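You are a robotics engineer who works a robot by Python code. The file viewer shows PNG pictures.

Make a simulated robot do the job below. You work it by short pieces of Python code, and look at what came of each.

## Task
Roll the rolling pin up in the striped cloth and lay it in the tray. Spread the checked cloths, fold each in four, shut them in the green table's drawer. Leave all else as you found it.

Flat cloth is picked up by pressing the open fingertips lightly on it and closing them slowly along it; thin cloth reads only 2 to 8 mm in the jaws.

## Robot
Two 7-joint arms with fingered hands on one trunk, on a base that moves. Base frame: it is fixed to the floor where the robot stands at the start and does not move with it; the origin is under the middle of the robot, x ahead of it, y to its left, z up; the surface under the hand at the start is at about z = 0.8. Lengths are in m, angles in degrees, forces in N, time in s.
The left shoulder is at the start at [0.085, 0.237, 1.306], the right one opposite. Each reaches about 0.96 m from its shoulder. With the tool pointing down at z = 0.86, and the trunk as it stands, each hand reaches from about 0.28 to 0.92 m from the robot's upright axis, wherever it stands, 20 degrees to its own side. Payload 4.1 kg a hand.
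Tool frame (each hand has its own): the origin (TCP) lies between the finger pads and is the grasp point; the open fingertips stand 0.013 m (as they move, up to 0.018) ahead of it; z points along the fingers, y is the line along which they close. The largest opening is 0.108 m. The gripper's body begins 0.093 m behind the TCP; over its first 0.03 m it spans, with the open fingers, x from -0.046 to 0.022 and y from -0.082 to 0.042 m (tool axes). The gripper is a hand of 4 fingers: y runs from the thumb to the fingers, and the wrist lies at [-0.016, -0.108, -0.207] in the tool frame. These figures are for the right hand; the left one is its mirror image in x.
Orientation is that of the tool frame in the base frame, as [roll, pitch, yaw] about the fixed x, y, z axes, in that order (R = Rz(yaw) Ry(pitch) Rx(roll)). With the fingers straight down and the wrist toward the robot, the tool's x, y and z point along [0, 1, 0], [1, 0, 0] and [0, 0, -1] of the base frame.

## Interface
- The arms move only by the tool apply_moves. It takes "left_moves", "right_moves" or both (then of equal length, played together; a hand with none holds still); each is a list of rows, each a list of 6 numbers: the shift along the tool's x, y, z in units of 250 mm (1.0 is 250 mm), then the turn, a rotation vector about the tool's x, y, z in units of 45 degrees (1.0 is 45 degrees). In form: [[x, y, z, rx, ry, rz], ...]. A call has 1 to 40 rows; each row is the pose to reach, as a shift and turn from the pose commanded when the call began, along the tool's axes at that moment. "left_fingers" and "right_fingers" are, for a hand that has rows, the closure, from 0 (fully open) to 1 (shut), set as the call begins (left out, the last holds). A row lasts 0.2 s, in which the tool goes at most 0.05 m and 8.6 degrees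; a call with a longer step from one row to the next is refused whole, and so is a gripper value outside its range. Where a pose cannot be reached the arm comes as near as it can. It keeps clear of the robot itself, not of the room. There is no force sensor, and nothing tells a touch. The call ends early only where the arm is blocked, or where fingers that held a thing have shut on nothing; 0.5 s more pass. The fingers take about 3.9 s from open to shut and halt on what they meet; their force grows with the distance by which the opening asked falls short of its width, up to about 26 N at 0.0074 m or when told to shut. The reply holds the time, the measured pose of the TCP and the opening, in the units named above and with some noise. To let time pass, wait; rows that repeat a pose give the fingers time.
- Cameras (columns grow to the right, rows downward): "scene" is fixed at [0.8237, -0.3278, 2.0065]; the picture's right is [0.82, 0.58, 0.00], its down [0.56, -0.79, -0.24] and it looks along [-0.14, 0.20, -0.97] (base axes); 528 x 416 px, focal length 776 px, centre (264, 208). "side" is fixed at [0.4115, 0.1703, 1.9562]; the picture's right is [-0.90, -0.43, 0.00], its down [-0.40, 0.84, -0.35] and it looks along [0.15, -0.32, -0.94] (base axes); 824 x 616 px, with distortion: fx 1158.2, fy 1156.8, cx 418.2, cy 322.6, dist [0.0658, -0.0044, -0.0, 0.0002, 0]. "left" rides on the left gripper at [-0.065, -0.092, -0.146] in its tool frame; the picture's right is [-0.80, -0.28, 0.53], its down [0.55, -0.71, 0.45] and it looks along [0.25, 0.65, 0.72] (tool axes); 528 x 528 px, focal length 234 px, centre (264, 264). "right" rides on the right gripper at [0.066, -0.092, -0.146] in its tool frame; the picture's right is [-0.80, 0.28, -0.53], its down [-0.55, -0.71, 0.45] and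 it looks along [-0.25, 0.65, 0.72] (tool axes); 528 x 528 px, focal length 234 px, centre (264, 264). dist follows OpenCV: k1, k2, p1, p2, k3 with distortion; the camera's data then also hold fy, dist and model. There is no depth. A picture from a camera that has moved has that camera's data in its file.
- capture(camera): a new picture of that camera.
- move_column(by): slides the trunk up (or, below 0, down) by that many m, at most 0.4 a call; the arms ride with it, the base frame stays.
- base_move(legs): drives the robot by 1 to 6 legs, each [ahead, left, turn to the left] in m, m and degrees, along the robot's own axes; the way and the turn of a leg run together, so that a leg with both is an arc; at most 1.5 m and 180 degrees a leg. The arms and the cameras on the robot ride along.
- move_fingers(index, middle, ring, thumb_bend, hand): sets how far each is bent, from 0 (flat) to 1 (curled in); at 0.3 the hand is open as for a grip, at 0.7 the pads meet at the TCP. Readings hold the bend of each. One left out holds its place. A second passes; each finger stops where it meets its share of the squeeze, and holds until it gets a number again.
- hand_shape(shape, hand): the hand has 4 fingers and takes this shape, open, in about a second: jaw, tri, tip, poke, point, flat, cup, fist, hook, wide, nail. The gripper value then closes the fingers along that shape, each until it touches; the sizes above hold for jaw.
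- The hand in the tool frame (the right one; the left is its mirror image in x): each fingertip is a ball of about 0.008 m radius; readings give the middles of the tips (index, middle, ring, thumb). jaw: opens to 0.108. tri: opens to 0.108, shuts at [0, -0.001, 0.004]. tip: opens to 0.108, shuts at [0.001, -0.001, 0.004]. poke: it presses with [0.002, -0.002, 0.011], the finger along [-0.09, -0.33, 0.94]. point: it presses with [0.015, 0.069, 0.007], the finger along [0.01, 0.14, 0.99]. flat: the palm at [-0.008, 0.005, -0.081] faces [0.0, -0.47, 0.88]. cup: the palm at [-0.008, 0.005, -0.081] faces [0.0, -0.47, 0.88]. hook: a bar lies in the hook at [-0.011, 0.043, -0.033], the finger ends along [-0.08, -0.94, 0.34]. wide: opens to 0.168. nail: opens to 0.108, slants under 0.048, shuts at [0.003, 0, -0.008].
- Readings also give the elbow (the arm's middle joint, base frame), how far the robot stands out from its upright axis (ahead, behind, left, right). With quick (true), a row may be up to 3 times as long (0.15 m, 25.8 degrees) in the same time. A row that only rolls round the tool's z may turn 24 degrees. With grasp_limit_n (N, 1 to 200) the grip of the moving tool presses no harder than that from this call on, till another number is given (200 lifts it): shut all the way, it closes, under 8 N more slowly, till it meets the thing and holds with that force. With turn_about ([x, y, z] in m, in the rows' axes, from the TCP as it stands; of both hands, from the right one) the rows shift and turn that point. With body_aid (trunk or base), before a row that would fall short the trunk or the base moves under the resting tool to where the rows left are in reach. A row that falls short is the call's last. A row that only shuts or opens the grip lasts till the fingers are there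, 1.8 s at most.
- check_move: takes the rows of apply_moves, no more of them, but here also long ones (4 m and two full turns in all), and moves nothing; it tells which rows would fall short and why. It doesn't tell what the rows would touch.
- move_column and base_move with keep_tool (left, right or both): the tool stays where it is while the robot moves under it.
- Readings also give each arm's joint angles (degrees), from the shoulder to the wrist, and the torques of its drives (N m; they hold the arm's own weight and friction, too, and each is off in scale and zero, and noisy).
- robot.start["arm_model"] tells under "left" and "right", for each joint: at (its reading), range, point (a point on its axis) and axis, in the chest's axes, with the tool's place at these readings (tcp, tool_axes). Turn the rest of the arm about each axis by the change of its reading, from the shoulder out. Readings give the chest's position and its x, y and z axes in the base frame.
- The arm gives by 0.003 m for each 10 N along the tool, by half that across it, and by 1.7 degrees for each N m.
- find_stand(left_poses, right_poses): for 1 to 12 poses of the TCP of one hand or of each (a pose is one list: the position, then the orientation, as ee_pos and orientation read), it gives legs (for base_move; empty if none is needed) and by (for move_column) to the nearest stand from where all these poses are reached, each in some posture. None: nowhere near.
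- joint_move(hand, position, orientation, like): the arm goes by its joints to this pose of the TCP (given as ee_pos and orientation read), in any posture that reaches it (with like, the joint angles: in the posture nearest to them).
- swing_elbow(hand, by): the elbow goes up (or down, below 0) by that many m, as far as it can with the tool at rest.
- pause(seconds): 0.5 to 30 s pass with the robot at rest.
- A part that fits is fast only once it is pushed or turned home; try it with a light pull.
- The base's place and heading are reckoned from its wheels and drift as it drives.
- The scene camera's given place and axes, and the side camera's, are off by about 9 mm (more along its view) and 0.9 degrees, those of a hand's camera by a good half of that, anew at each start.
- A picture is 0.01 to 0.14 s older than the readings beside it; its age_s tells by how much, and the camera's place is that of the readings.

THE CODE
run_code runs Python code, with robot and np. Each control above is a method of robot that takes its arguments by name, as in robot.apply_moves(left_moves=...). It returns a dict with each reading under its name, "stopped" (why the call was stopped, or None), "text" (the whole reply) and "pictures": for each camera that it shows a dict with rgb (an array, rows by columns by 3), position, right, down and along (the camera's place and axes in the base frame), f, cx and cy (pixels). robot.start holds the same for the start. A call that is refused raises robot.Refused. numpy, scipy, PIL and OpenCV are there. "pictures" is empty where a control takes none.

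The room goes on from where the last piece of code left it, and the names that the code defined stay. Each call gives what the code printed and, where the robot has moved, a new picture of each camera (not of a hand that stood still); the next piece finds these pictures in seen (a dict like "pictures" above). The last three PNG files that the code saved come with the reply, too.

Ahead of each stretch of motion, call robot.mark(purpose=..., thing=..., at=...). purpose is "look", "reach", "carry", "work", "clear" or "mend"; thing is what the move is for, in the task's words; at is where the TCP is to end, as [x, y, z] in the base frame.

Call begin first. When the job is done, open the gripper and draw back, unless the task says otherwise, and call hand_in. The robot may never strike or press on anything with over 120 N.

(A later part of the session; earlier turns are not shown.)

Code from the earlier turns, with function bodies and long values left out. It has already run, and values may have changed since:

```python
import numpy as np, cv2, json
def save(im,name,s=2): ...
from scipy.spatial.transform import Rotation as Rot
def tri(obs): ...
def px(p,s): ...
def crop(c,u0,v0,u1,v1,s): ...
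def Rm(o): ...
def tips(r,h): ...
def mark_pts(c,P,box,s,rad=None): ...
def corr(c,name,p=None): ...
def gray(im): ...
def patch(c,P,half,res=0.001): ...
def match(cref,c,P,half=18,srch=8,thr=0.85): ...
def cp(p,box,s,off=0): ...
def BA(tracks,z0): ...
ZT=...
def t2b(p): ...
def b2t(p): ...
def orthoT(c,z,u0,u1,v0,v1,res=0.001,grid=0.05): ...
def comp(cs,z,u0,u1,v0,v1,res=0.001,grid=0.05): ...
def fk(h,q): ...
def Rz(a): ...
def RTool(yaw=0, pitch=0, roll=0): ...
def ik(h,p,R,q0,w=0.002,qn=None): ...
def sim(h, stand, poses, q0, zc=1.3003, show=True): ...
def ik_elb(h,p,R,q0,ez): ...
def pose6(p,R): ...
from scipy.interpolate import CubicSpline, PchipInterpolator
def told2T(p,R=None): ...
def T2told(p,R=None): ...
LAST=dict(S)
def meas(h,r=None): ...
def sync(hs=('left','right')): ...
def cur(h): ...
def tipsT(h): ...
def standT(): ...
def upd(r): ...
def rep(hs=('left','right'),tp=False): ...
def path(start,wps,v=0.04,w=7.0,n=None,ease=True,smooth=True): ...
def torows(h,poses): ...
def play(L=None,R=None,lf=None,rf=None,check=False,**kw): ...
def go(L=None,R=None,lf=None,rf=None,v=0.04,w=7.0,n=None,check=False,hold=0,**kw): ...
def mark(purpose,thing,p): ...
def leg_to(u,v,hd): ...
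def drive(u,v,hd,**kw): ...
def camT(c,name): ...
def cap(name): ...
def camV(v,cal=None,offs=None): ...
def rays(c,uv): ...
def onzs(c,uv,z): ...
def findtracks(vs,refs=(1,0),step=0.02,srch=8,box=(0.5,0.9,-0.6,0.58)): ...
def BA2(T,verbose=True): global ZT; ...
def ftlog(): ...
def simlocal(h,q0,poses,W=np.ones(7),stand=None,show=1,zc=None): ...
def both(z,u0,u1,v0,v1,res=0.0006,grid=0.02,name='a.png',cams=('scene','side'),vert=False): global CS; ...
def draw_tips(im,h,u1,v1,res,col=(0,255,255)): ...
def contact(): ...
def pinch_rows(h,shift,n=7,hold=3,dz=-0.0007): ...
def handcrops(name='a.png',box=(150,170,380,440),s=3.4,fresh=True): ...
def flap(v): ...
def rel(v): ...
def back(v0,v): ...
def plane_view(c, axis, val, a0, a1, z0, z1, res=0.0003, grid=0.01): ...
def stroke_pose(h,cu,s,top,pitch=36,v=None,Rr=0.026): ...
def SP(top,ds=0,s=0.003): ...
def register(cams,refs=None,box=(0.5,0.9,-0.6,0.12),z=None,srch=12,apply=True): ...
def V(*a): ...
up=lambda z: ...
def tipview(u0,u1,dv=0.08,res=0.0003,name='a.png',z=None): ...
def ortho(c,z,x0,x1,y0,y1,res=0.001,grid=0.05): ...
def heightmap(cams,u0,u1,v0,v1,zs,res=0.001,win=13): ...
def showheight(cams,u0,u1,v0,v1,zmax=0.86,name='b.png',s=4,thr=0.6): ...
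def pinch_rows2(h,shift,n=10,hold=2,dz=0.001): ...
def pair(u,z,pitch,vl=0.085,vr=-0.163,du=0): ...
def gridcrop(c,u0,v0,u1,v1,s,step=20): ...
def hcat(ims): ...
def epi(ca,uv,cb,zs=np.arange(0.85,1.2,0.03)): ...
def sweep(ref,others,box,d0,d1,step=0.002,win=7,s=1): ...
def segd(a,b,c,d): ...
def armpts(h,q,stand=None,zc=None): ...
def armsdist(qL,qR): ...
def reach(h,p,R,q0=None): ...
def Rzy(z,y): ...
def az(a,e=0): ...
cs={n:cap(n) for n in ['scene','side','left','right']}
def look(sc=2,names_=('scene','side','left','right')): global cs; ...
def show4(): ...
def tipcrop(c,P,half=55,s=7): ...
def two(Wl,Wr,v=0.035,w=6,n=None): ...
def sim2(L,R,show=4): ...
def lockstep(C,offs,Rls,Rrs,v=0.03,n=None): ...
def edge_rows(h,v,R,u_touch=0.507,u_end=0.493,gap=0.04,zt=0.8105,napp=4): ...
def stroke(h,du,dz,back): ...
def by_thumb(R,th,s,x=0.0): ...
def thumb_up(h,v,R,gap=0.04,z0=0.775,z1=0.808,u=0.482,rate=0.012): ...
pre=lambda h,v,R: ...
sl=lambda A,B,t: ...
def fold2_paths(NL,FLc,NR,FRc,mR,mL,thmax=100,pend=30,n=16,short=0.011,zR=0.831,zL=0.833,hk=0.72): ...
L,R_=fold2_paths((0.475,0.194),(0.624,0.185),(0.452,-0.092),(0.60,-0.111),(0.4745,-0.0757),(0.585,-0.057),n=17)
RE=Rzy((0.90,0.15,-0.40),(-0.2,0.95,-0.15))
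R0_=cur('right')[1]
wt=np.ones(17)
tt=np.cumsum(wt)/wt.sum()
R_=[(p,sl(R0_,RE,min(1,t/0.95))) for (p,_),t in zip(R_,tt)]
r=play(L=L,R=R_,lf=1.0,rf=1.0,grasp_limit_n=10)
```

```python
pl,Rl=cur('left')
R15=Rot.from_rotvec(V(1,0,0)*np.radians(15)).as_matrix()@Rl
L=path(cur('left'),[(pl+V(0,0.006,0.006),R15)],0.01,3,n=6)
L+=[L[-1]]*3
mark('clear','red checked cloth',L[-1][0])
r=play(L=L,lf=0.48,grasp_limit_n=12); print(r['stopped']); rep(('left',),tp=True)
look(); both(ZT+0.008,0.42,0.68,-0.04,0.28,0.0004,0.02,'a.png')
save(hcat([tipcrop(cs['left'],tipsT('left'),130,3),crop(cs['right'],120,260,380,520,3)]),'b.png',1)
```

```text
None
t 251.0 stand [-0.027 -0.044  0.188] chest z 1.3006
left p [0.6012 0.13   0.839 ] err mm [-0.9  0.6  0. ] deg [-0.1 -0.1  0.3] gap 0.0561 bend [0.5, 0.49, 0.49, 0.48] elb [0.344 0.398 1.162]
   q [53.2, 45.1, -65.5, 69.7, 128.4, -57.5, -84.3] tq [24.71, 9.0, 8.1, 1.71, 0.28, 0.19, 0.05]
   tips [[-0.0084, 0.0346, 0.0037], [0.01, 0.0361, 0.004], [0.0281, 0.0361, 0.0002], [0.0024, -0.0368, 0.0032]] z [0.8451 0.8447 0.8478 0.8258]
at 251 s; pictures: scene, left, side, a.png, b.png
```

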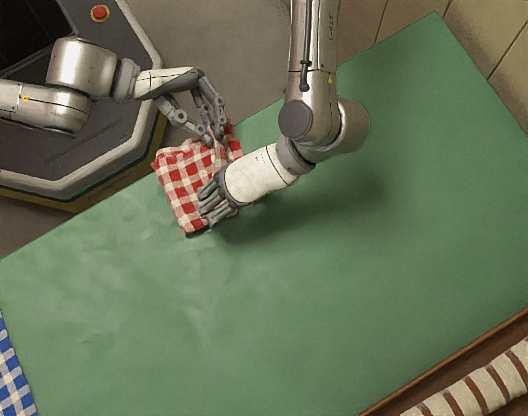

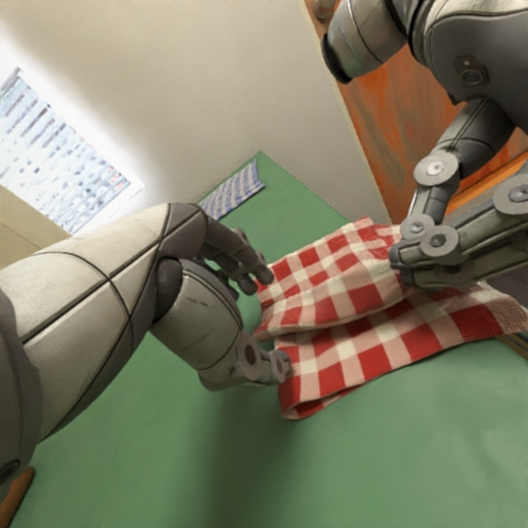

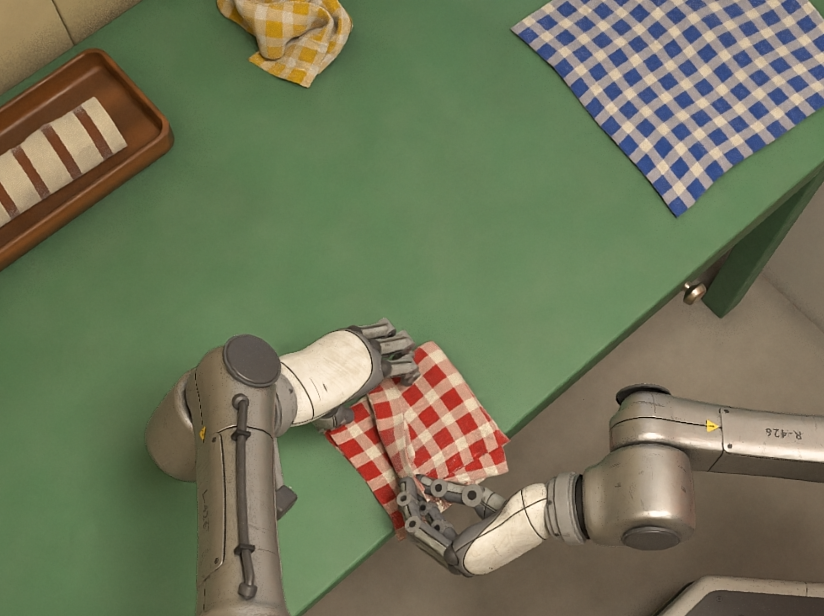

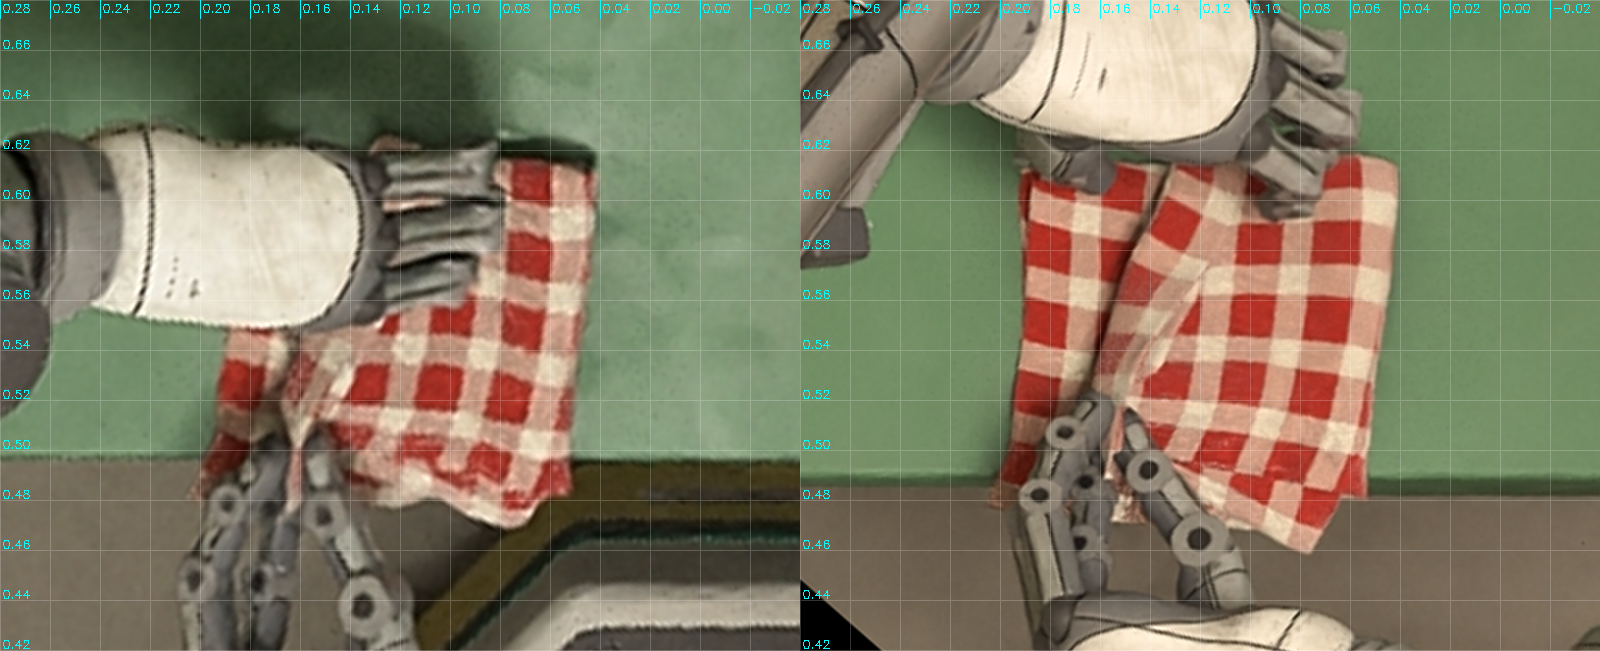

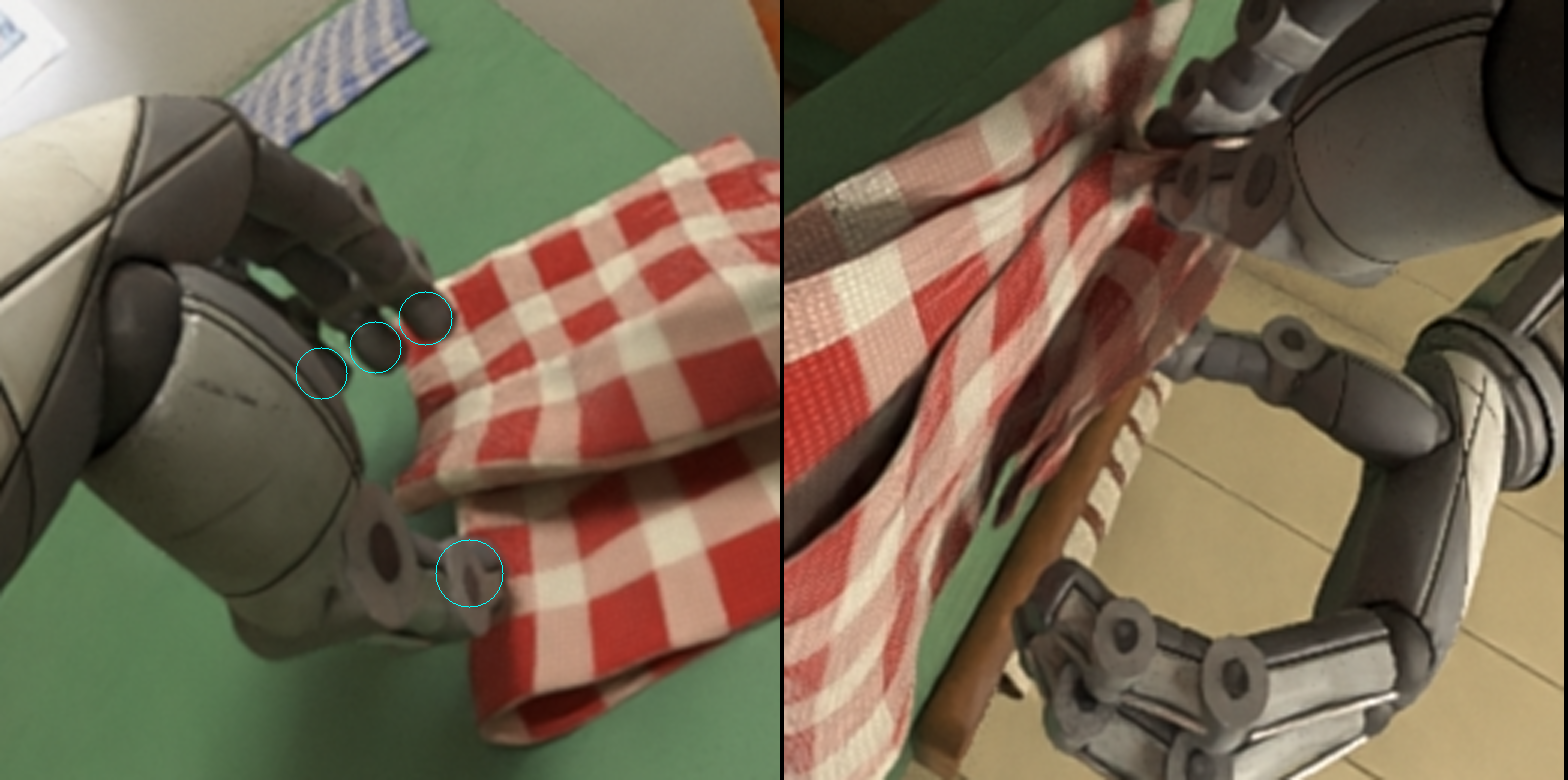

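```python
save(hcat([gridcrop(cs['left'],220,240,340,360,7,10),gridcrop(cs['right'],150,340,270,460,7,10)]),'a.png',1)
save(hcat([gridcrop(cs['side'],340,330,460,450,7,10),plane_view(cs['right'],'u',0.61,0.02,0.22,0.79,0.87,0.00025,0.01)]),'b.png',1)
```

```text
at 251 s; pictures: a.png, b.png
```

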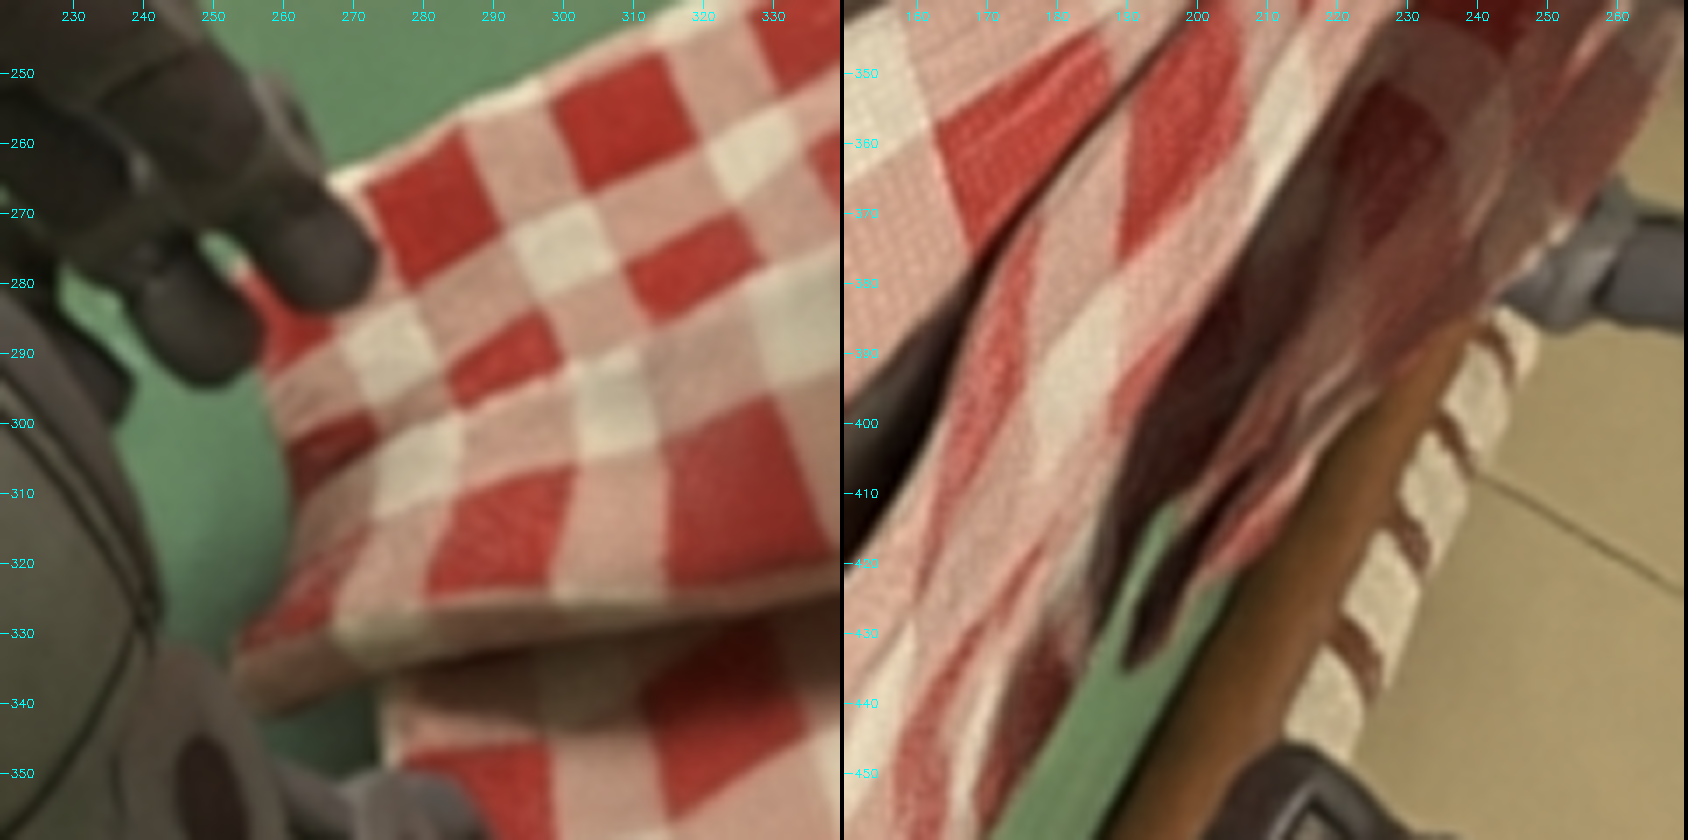

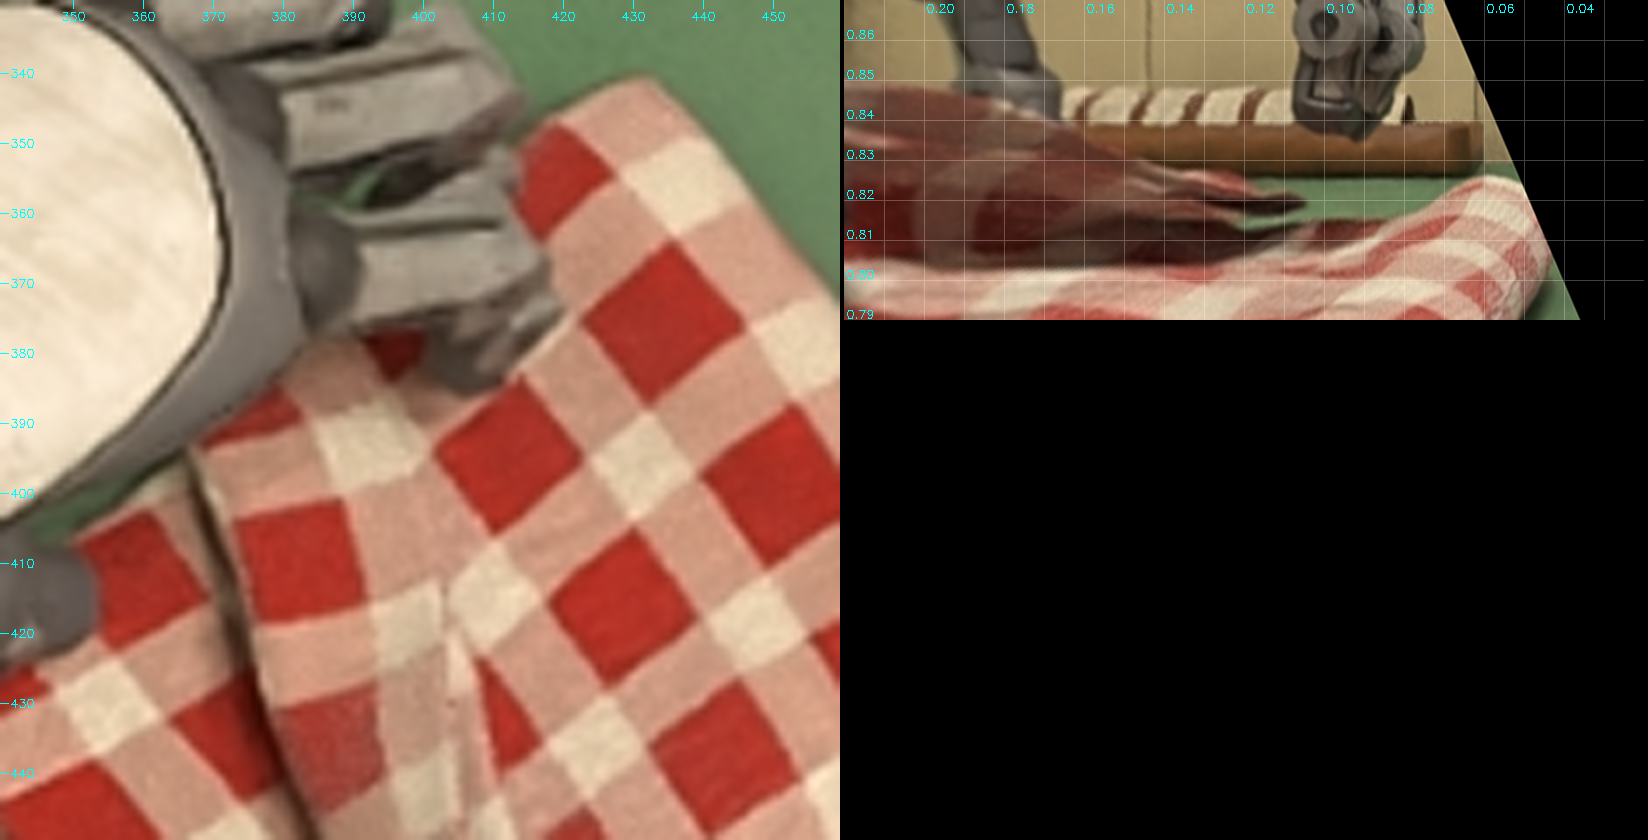

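```python
RS=RTool(-94,-8,0); fo=RS[:,1]*0.036+RS[:,2]*0.004
Fp=[V(0.585,0.085,0.826),V(0.582,0.090,0.817),V(0.583,0.108,0.815),V(0.585,0.128,0.819),V(0.587,0.155,0.825),V(0.589,0.185,0.829),V(0.59,0.205,0.85)]
L=path(cur('left'),[(p-fo,RS) for p in Fp],0.014,7); print(len(L))
sim2(L,None,5)
mark('work','red checked cloth',L[-1][0])
r=play(L=L); print(r['stopped']); rep(('left',),tp=True)
look(); both(ZT+0.008,0.42,0.68,-0.04,0.28,0.0004,0.02,'a.png')
save(hcat([tipcrop(cs['left'],tipsT('left'),130,3),crop(cs['right'],120,260,380,520,3)]),'b.png',1)
```

```text
15
0 [0.6   0.126 0.839] err 0.000 [ 55  46 -69  73 125 -54 -80] elb [0.351 0.399 1.172]
5 [0.585 0.141 0.824] err 0.000 [ 65  48 -88  87 105 -43 -55] elb [0.372 0.395 1.222]
10 [0.591 0.207 0.836] err 0.000 [ 63  53 -85  85 110 -48 -65] elb [0.353 0.426 1.231]
14 [0.592 0.24  0.859] err 0.000 [ 64  57 -84  85 113 -51 -68] elb [0.342 0.443 1.246]
min arm dist 0.135
None
t 254.5 stand [-0.027 -0.044  0.188] chest z 1.2993
left p [0.5921 0.2405 0.859 ] err mm [-0.3  0.5  0. ] deg [ 0.1 -0.1 -0.1] gap 0.0561 bend [0.5, 0.49, 0.49, 0.48] elb [0.339 0.443 1.248]
   q [64.1, 57.2, -84.0, 85.4, 113.2, -50.7, -67.8] tq [25.04, 11.07, 8.42, -0.11, -0.24, 0.16, 0.05]
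   tips [[-0.0084, 0.0346, 0.0037], [0.01, 0.0361, 0.004], [0.0283, 0.0376, -0.0003], [0.0024, -0.0368, 0.0032]] z [0.8504 0.85   0.854  0.861 ]
at 255 s; pictures: scene, left, side, a.png, b.png
```

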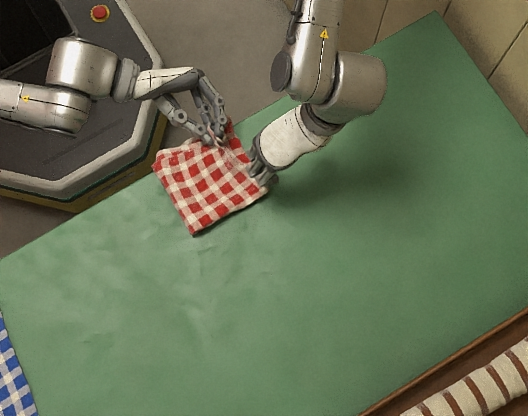

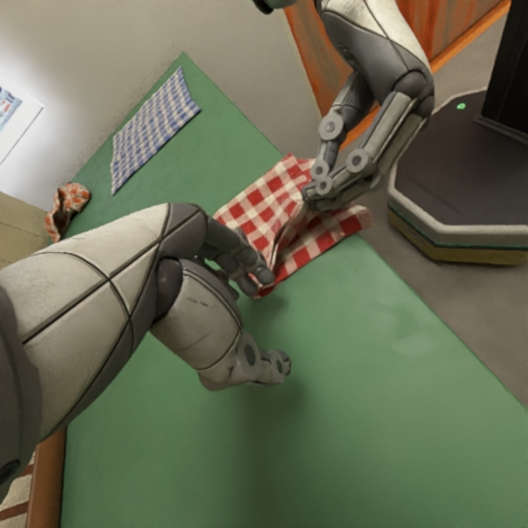

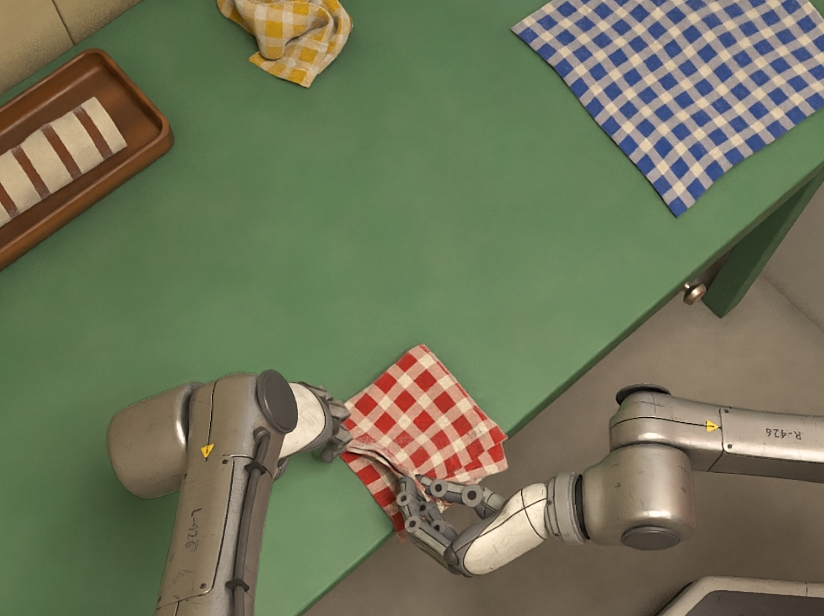

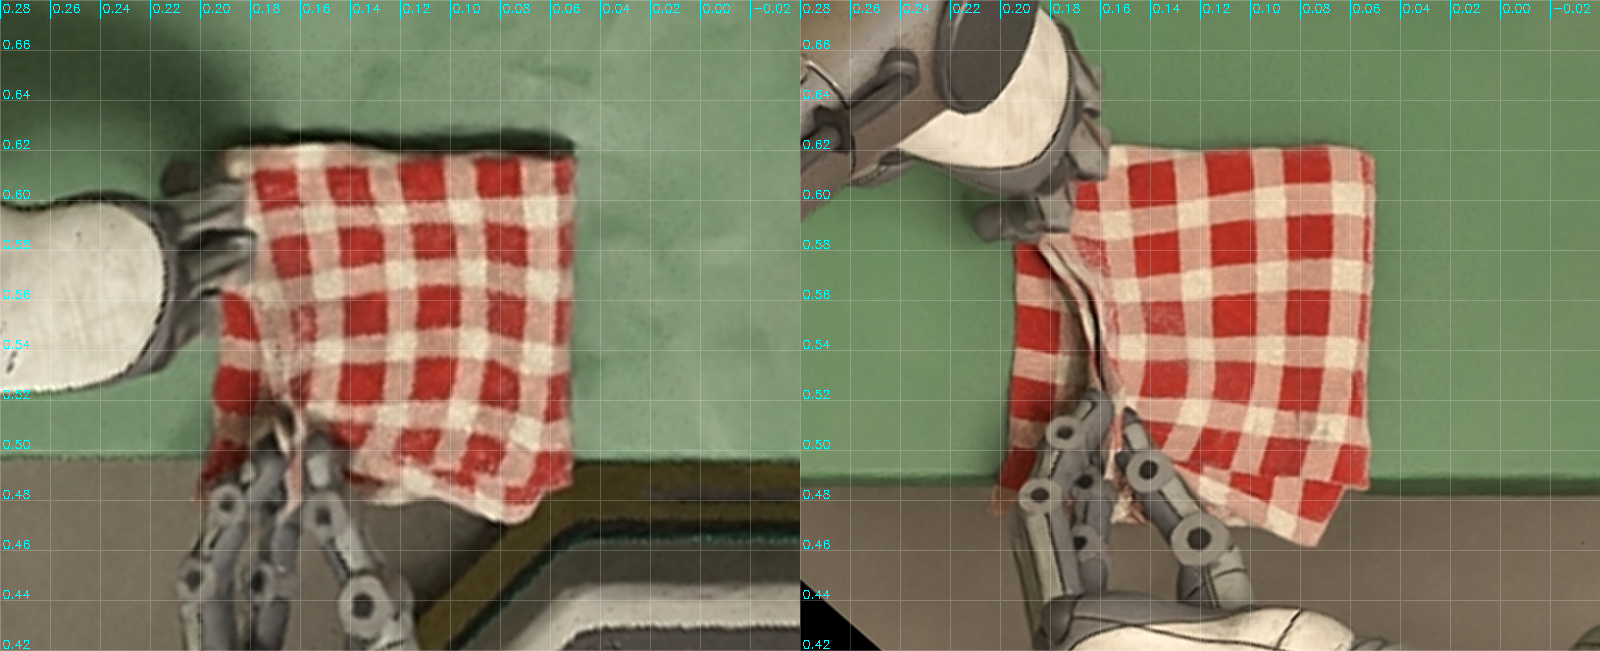

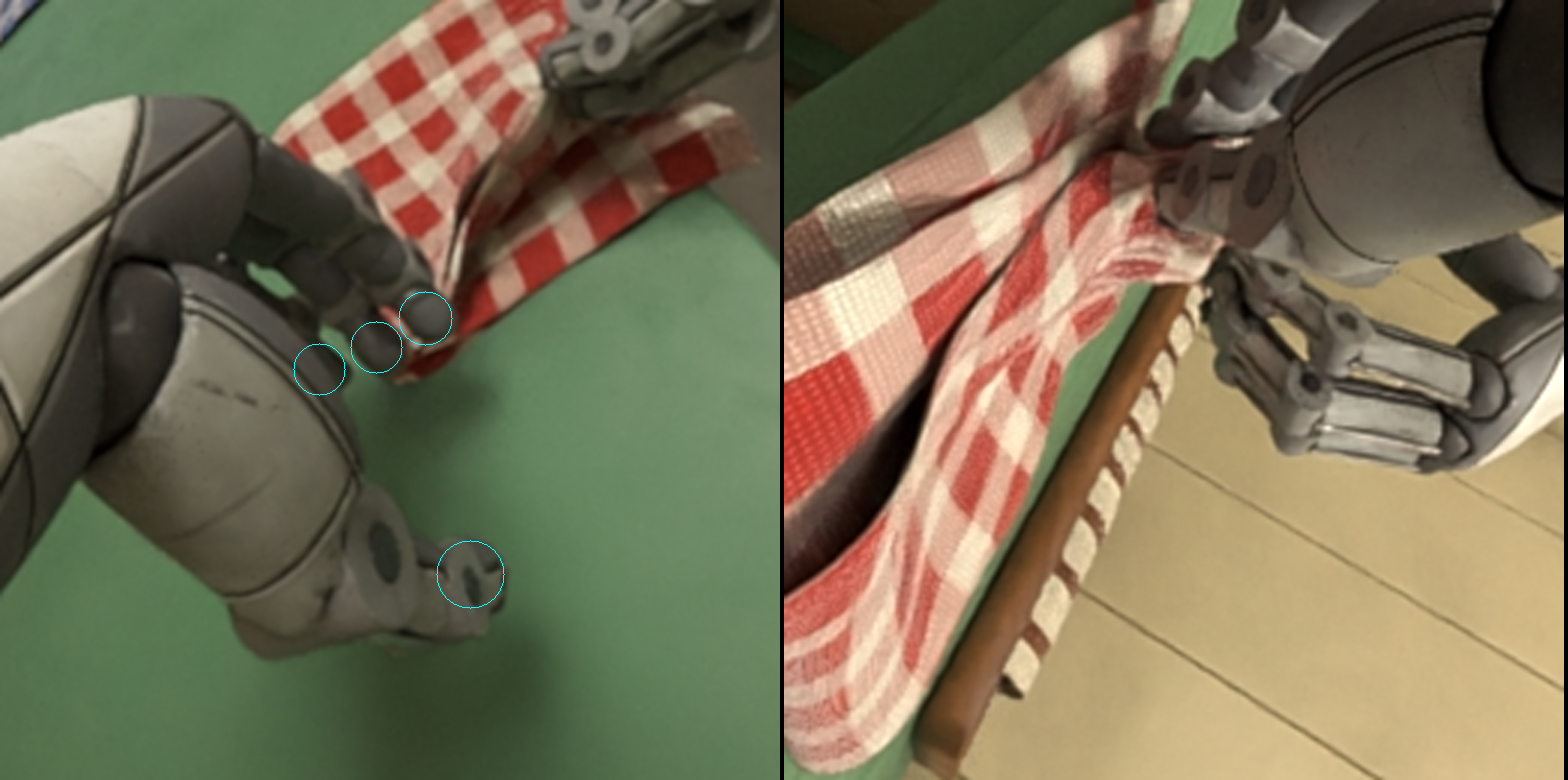

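```python
pr,Rr=cur('right'); pl,Rl=cur('left')
Rrel=[(pr+V(-0.001,0.004,-0.001),Rr),(pr+V(-0.003,0.009,-0.002),Rr),(pr+V(-0.004,0.013,-0.002),Rr),(pr+V(-0.007,0.016,-0.001),Rr),(pr+V(-0.018,0.017,0.001),Rr),(pr+V(-0.035,0.016,0.004),Rr)]
Rt=path(Rrel[-1],[(V(0.43,0.14,0.86),sl(Rr,RTool(10,25,5),0.15)),(V(0.45,0.0,0.93),sl(Rr,RTool(10,25,5),0.6)),(V(0.52,-0.12,0.96),RTool(10,25,5))],0.04,7.5)
R_=Rrel+Rt
SL=RTool(5,0.7,0)
L=path(cur('left'),[(V(0.58,0.25,0.90),RTool(-65,-4)),(V(0.57,0.22,0.90),RTool(-15,0)),(V(0.56,0.19,0.88),SL)],0.04,6.5,n=len(R_))
print(len(R_)); sim2(L,R_,3); r=play(L=L,R=R_,check=True)
```

```text
22
0 [0.591 0.242 0.864] err 0.000 [ 64  58 -84  87 113 -49 -65] elb [0.338 0.449 1.252]
3 [0.584 0.248 0.89 ] err 0.000 [ 66  65 -87  96 109 -39 -48] elb [0.316 0.475 1.278]
6 [0.579 0.25  0.9  ] err 0.000 [ 68  69 -93 103  98 -28 -24] elb [0.301 0.49  1.298]
9 [0.576 0.246 0.9  ] err 0.000 [ 65  71 -96 109  66 -22  15] elb [0.286 0.501 1.293]
12 [0.574 0.236 0.9  ] err 0.000 [ 54  70 -85 112  43 -31  43] elb [0.264 0.512 1.252]
15 [0.571 0.224 0.9  ] err 0.000 [ 47  68 -78 115  29 -43  63] elb [0.255 0.51  1.217]
18 [0.566 0.208 0.894] err 0.000 [ 43  63 -74 117  21 -58  78] elb [0.258 0.496 1.183]
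21 [0.56 0.19 0.88] err 0.000 [ 41  57 -74 117  17 -69  88] elb [0.266 0.475 1.151]
0 [0.496 0.166 0.83 ] err 0.000 [  13   -3  -41   85 -164   30   87] elb [ 0.147 -0.241  0.931]
3 [0.49  0.178 0.83 ] err 0.002 [  11   -5  -39   84 -164   30   84] elb [ 0.135 -0.225  0.93 ]
6 [0.451 0.169 0.841] err 0.003 [   0   -9  -37   92 -164   32   78] elb [ 0.066 -0.208  0.923]
9 [0.431 0.113 0.875] err 0.000 [ -15  -13  -31  104 -163   34   82] elb [-0.019 -0.183  0.933]
12 [0.44  0.049 0.91 ] err 0.000 [ -22  -19  -23  114 -160   40   90] elb [-0.054 -0.144  0.953]
15 [ 0.454 -0.015  0.935] err 0.008 [ -23  -23  -14  122 -161   47  107] elb [-0.053 -0.123  0.961]
18 [ 0.487 -0.077  0.952] err 0.003 [ -14  -23   -3  126 -164   57  132] elb [-0.003 -0.132  0.948]
21 [ 0.52 -0.12  0.96] err 0.018 [  -4  -23    7  126 -164   65  148] elb [ 0.049 -0.138  0.943]
min arm dist 0.172
right hand would fall short: row 6, 7, 8, 9, 10, 11, 12, 13, 14, 15, 16, 17, 18, 19, 20, 21, 22 (row 6: the arm would meet the robot's body; short by 0.015 m and 0.0 degrees; another posture of the arm reaches the last pose; with body_aid the robot looks for a place from which the rows are in reach)
left fingertips at the last pose, as now bent (base frame): [[0.619, -0.068, 0.877], [0.626, -0.05, 0.877], [0.633, -0.034, 0.881], [0.556, -0.035, 0.877]]
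right fingertips at the last pose, as now bent (base frame): [[0.437, -0.309, 0.958], [0.433, -0.329, 0.957], [0.425, -0.346, 0.958], [0.424, -0.315, 0.953]]
at 255 s; pictures: scene, side
```

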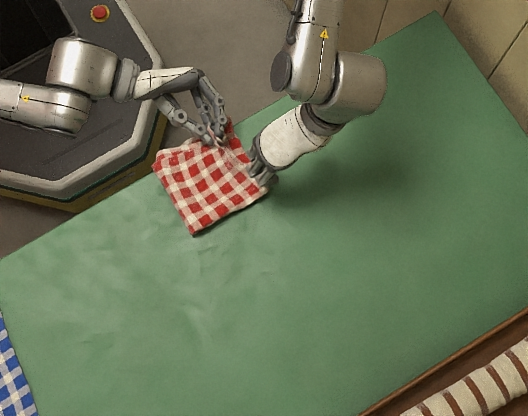

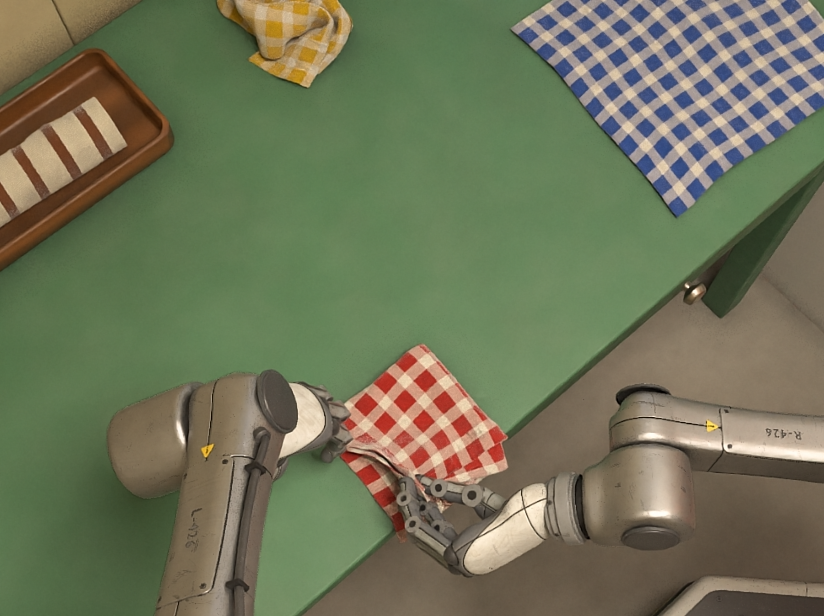

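```python
Rrel=[(pr+V(-0.001,0.004,-0.001),Rr),(pr+V(-0.003,0.008,-0.002),Rr),(pr+V(-0.004,0.011,-0.002),Rr),(pr+V(-0.007,0.012,-0.001),Rr),(pr+V(-0.016,0.011,0.003),Rz(4)@Rr),(pr+V(-0.028,0.006,0.012),Rz(9)@Rr)]
Rt=path(Rrel[-1],[(V(0.46,0.135,0.885),Rz(20)@Rr),(V(0.47,0.05,0.94),Rz(30)@Rr)],0.035,7.5)
R_=Rrel+Rt
L=path(cur('left'),[(V(0.63,0.22,0.895),RTool(-70,0)),(V(0.63,0.19,0.90),RTool(-30,8))],0.04,6.5,n=len(R_))
print(len(R_)); sim2(L,R_,2); r=play(L=L,R=R_,check=True)
```

```text
12
0 [0.6   0.237 0.866] err 0.000 [ 64  57 -83  85 114 -50 -66] elb [0.342 0.444 1.249]
2 [0.623 0.227 0.887] err 0.000 [ 65  58 -83  85 115 -44 -56] elb [0.34  0.449 1.257]
4 [0.63  0.218 0.896] err 0.000 [ 66  61 -86  90 111 -33 -42] elb [0.332 0.459 1.268]
6 [0.63  0.209 0.898] err 0.000 [  71   63 -100   98   91  -16  -10] elb [0.332 0.462 1.295]
8 [0.63  0.199 0.899] err 0.000 [ 60  64 -90 102  49 -19  32] elb [0.303 0.482 1.249]
10 [0.63  0.192 0.9  ] err 0.000 [ 48  62 -76 104  33 -29  49] elb [0.279 0.487 1.199]
11 [0.63 0.19 0.9 ] err 0.000 [ 47  62 -75 105  30 -31  51] elb [0.275 0.487 1.191]
0 [0.496 0.166 0.83 ] err 0.000 [  13   -3  -41   85 -164   30   87] elb [ 0.147 -0.241  0.931]
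2 [0.493 0.173 0.829] err 0.001 [  12   -4  -40   84 -164   30   86] elb [ 0.142 -0.232  0.931]
4 [0.481 0.173 0.834] err 0.000 [  13   -1  -43   86 -159   31   84] elb [ 0.151 -0.25   0.931]
6 [0.465 0.158 0.858] err 0.000 [  19    7  -48   91 -146   32   81] elb [ 0.188 -0.301  0.942]
8 [0.46  0.112 0.905] err 0.000 [  28   21  -53   98 -125   33   75] elb [ 0.247 -0.379  0.985]
10 [0.467 0.06  0.936] err 0.000 [  32   31  -56  102 -105   31   64] elb [ 0.271 -0.438  1.027]
11 [0.47 0.05 0.94] err 0.000 [  33   33  -56  102 -101   31   60] elb [ 0.272 -0.448  1.033]
min arm dist 0.178
every row is in reach
left fingertips at the last pose, as now bent (base frame): [[0.667, -0.11, 0.901], [0.683, -0.099, 0.902], [0.697, -0.089, 0.906], [0.634, -0.046, 0.892]]
right fingertips at the last pose, as now bent (base frame): [[0.451, -0.141, 0.929], [0.458, -0.136, 0.947], [0.46, -0.135, 0.966], [0.457, -0.15, 0.939]]
at 255 s; pictures: scene, side
```

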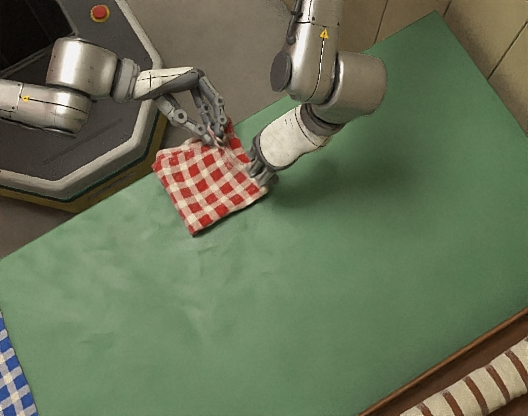

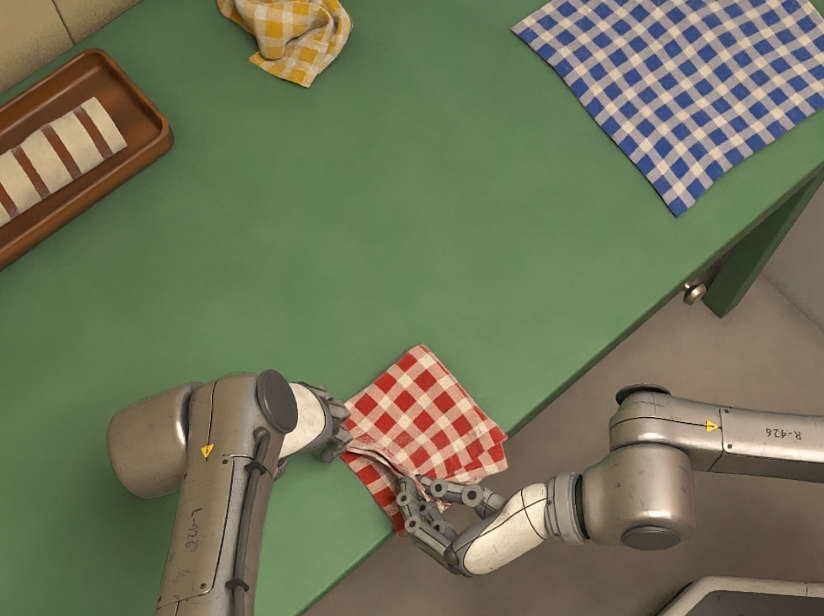

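```python
mark('clear','red checked cloth',R_[-1][0])
r=play(L=L,R=R_,lf=0.26,rf=0.65,grasp_limit_n=12); print(r['stopped']); rep()
look(); both(ZT+0.006,0.42,0.68,-0.04,0.28,0.0004,0.02,'a.png',cams=('side','left'))
```

```text
None
t 257.6 stand [-0.027 -0.044  0.188] chest z 1.3009
left p [0.6294 0.1903 0.9005] err mm [-0.6  0.3  0.5] deg [0.4 0.  0.2] gap 0.0782 bend [0.4, 0.4, 0.4, 0.42] elb [0.27  0.485 1.187]
   q [45.5, 61.2, -72.7, 104.9, 30.4, -32.1, 49.7] tq [20.07, 11.54, 8.96, 2.22, -1.03, 0.74, 0.02]
right p [0.4702 0.0494 0.9413] err mm [ 0.2 -0.6  1.3] deg [ 0.1 -0.2 -0. ] gap 0.0384 bend [0.56, 0.56, 0.56, 0.56] elb [ 0.259 -0.444  1.023]
   q [30.5, 31.5, -52.9, 101.6, -101.4, 33.2, 58.3] tq [10.23, 1.62, 6.82, 5.37, 1.48, -1.1, -0.03]
at 258 s; pictures: scene, right, left, side, a.png
```

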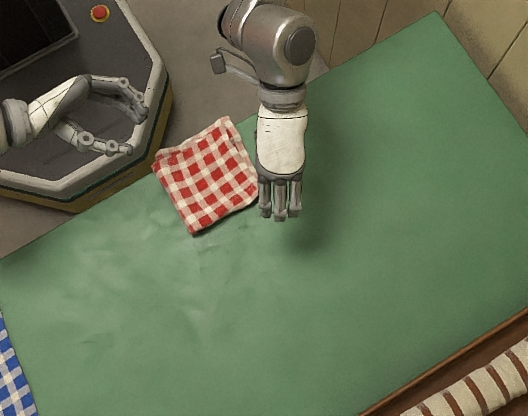

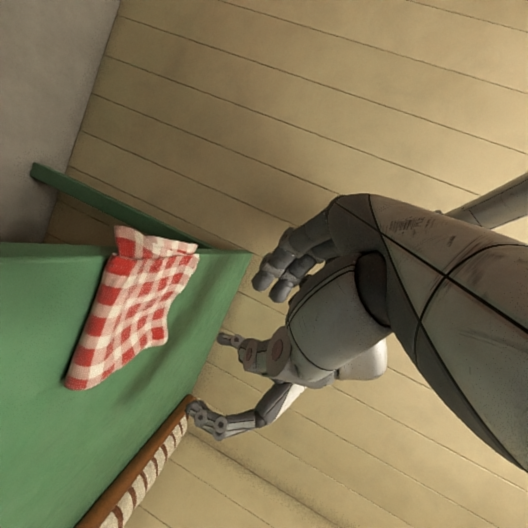

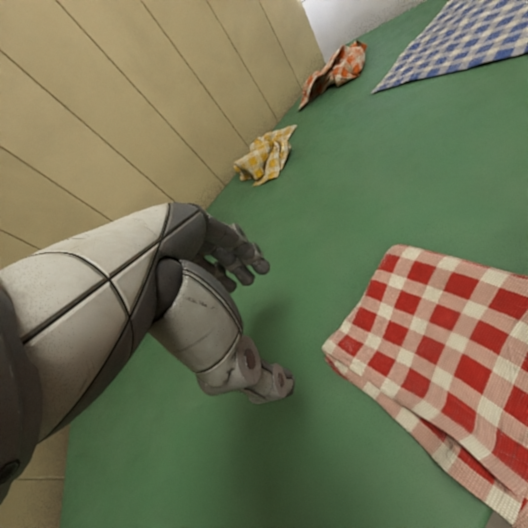

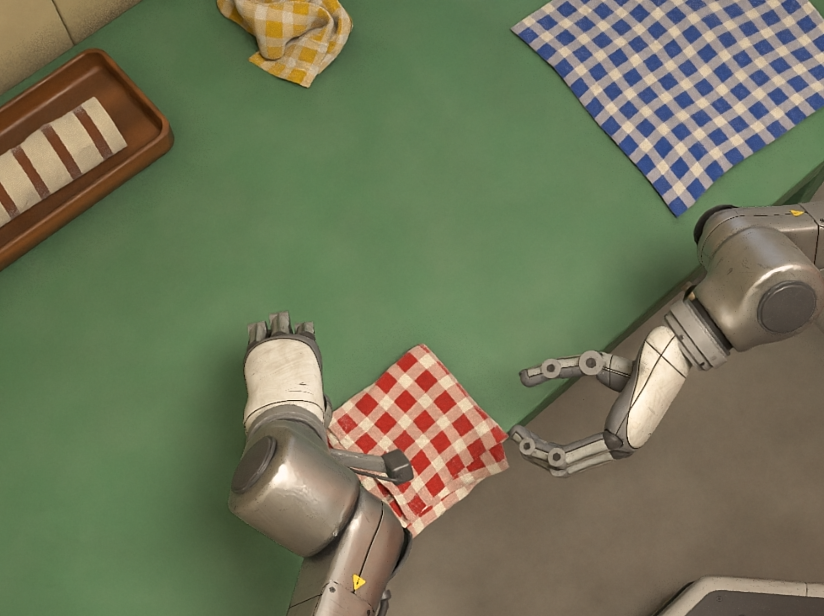

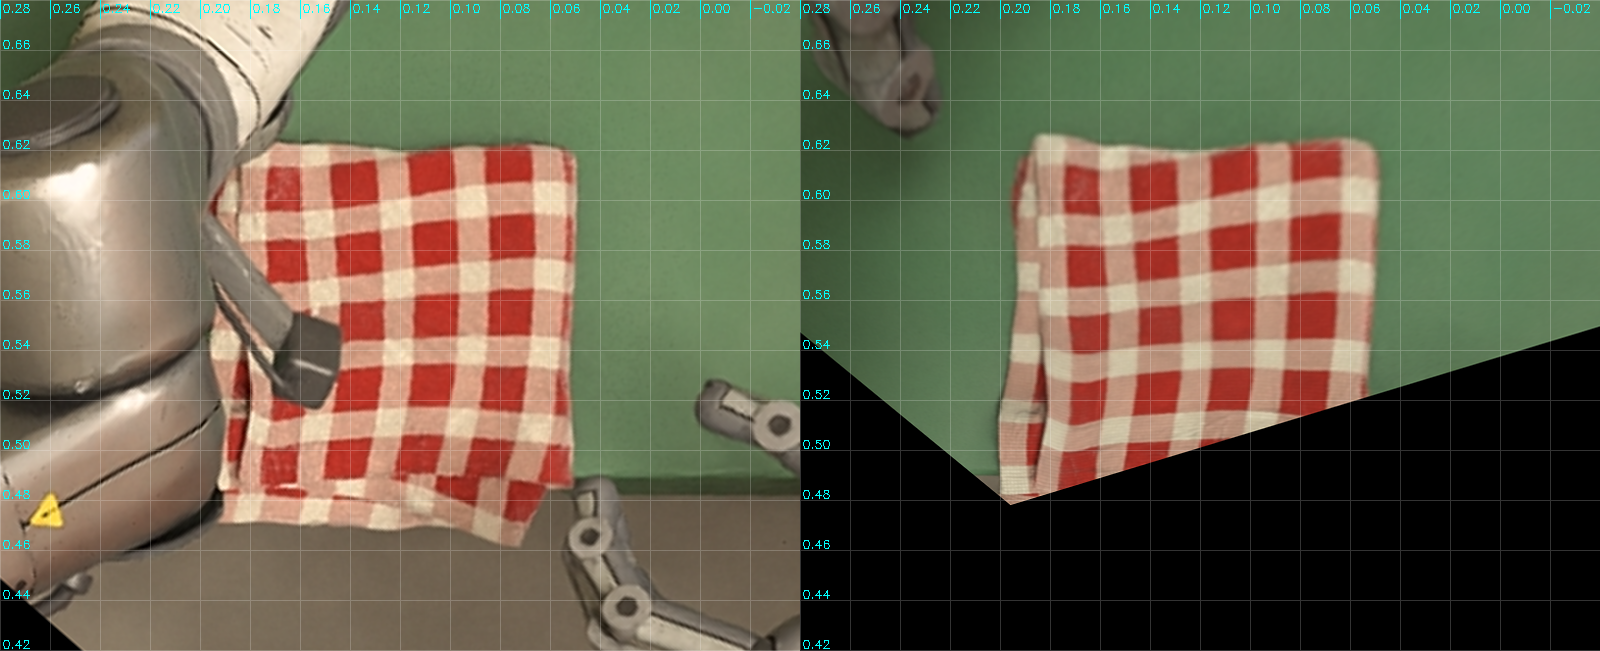

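```python
SL=RTool(2,0.7,0); pS=V(0.560,0.163,0.8130)
L1=path(cur('left'),[(V(0.575,0.168,0.86),RTool(-5,2)),(pS+up(0.015),SL),(pS,SL)],0.025,6)
L2=path(L1[-1],[(V(0.560,0.505,0.8130),RTool(4,0.7,0))],0.03,6)
o=simlocal('left',LAST['left_joint angles'],L1+L2,show=3)
q=reach('left',*cur('left'),q0=np.array([15,25,-20,105,10,-45,20.]))[0]; print(q)
o=simlocal('left',q,L1+L2,show=3)
```

```text
0 [0.623 0.187 0.899] err 0.000 [ 44  60 -71 106  28 -36  53] elb [0.269 0.486 1.178]
3 [0.586 0.172 0.873] err 0.000 [ 37  55 -68 111  17 -56  70] elb [0.257 0.468 1.13 ]
6 [0.56  0.163 0.821] err 0.000 [ 33  48 -68 108  10 -66  80] elb [0.246 0.441 1.083]
9 [0.56  0.208 0.813] err 0.000 [ 30  52 -67 107  11 -60  79] elb [0.228 0.465 1.096]
12 [0.56  0.296 0.813] err 0.000 [ 28  61 -65 105  14 -50  77] elb [0.197 0.505 1.132]
15 [0.56  0.384 0.813] err 0.000 [ 26  68 -64 100  18 -38  74] elb [0.174 0.531 1.165]
18 [0.56  0.471 0.813] err 0.000 [ 26  73 -65  92  25 -26  69] elb [0.163 0.545 1.192]
20 [0.56  0.505 0.813] err 0.000 [ 27  75 -67  88  29 -21  66] elb [0.163 0.547 1.202]
[ 21.8638  35.9322 -25.9144 104.7522  37.673  -60.5107   7.9085]
0 [0.623 0.187 0.899] err 0.000 [ 21  35 -26 106  34 -63  12] elb [0.205 0.392 1.012]
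3 [0.586 0.172 0.873] err 0.000 [ 16  27 -27 110  14 -73  29] elb [0.177 0.349 0.974]
6 [0.56  0.163 0.821] err 0.000 [ 12  20 -29 105   1 -74  39] elb [0.148 0.309 0.949]
9 [0.56  0.208 0.813] err 0.000 [ 10  24 -26 105   4 -71  37] elb [0.137 0.336 0.956]
12 [0.56  0.296 0.813] err 0.000 [  8  32 -21 104  13 -66  33] elb [0.121 0.386 0.976]
15 [0.56  0.384 0.813] err 0.000 [  6  39 -16 100  23 -59  27] elb [0.11  0.428 1.003]
18 [0.56  0.471 0.813] err 0.000 [  6  46 -12  93  34 -53  20] elb [0.108 0.463 1.033]
20 [0.56  0.505 0.813] err 0.000 [  6  48 -11  89  39 -50  16] elb [0.11  0.474 1.045]
at 258 s; pictures: none, as the robot has not moved
```

```python
mark('reach','red checked cloth',pS)
r=upd(robot.swing_elbow(hand='left',by=-0.18)); sync(); rep(('left',))
L1=path(cur('left'),[(V(0.575,0.168,0.86),RTool(-5,2)),(pS+up(0.015),SL),(pS,SL)],0.025,6)
r=play(L=L1); print(r['stopped']); rep(('left',),tp=True)
look(); save(hcat([tipcrop(cs['left'],tipsT('left'),130,3),tipcrop(cs['scene'],tipsT('left'),78,5)]),'a.png',1)
```

```text
t 259.2 stand [-0.027 -0.044  0.188] chest z 1.3006
left p [0.6288 0.1904 0.9003] err mm [0. 0. 0.] deg [0. 0. 0.] gap 0.0782 bend [0.4, 0.4, 0.4, 0.42] elb [0.204 0.378 1.004]
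   q [20.8, 32.3, -21.6, 104.9, 36.5, -63.9, 4.1] tq [17.99, 8.21, 5.99, 7.29, -1.08, 1.09, 0.24]
None
t 261.3 stand [-0.027 -0.044  0.188] chest z 1.3007
left p [0.5603 0.1617 0.8148] err mm [ 0.3 -1.3  1.8] deg [-0.4 -0.4 -0. ] gap 0.0782 bend [0.4, 0.4, 0.4, 0.42] elb [0.137 0.284 0.939]
   q [10.1, 16.2, -25.4, 104.1, -1.2, -73.0, 34.3] tq [12.5, 2.94, 2.06, 6.48, -0.81, 0.53, -0.01]
   tips [[-0.0101, 0.0473, 0.0036], [0.0099, 0.0483, 0.0043], [0.0279, 0.0479, 0.0004], [0.0044, -0.0481, 0.0032]] z [0.8122 0.8114 0.8151 0.8106]
at 261 s; pictures: scene, left, side, a.png
```

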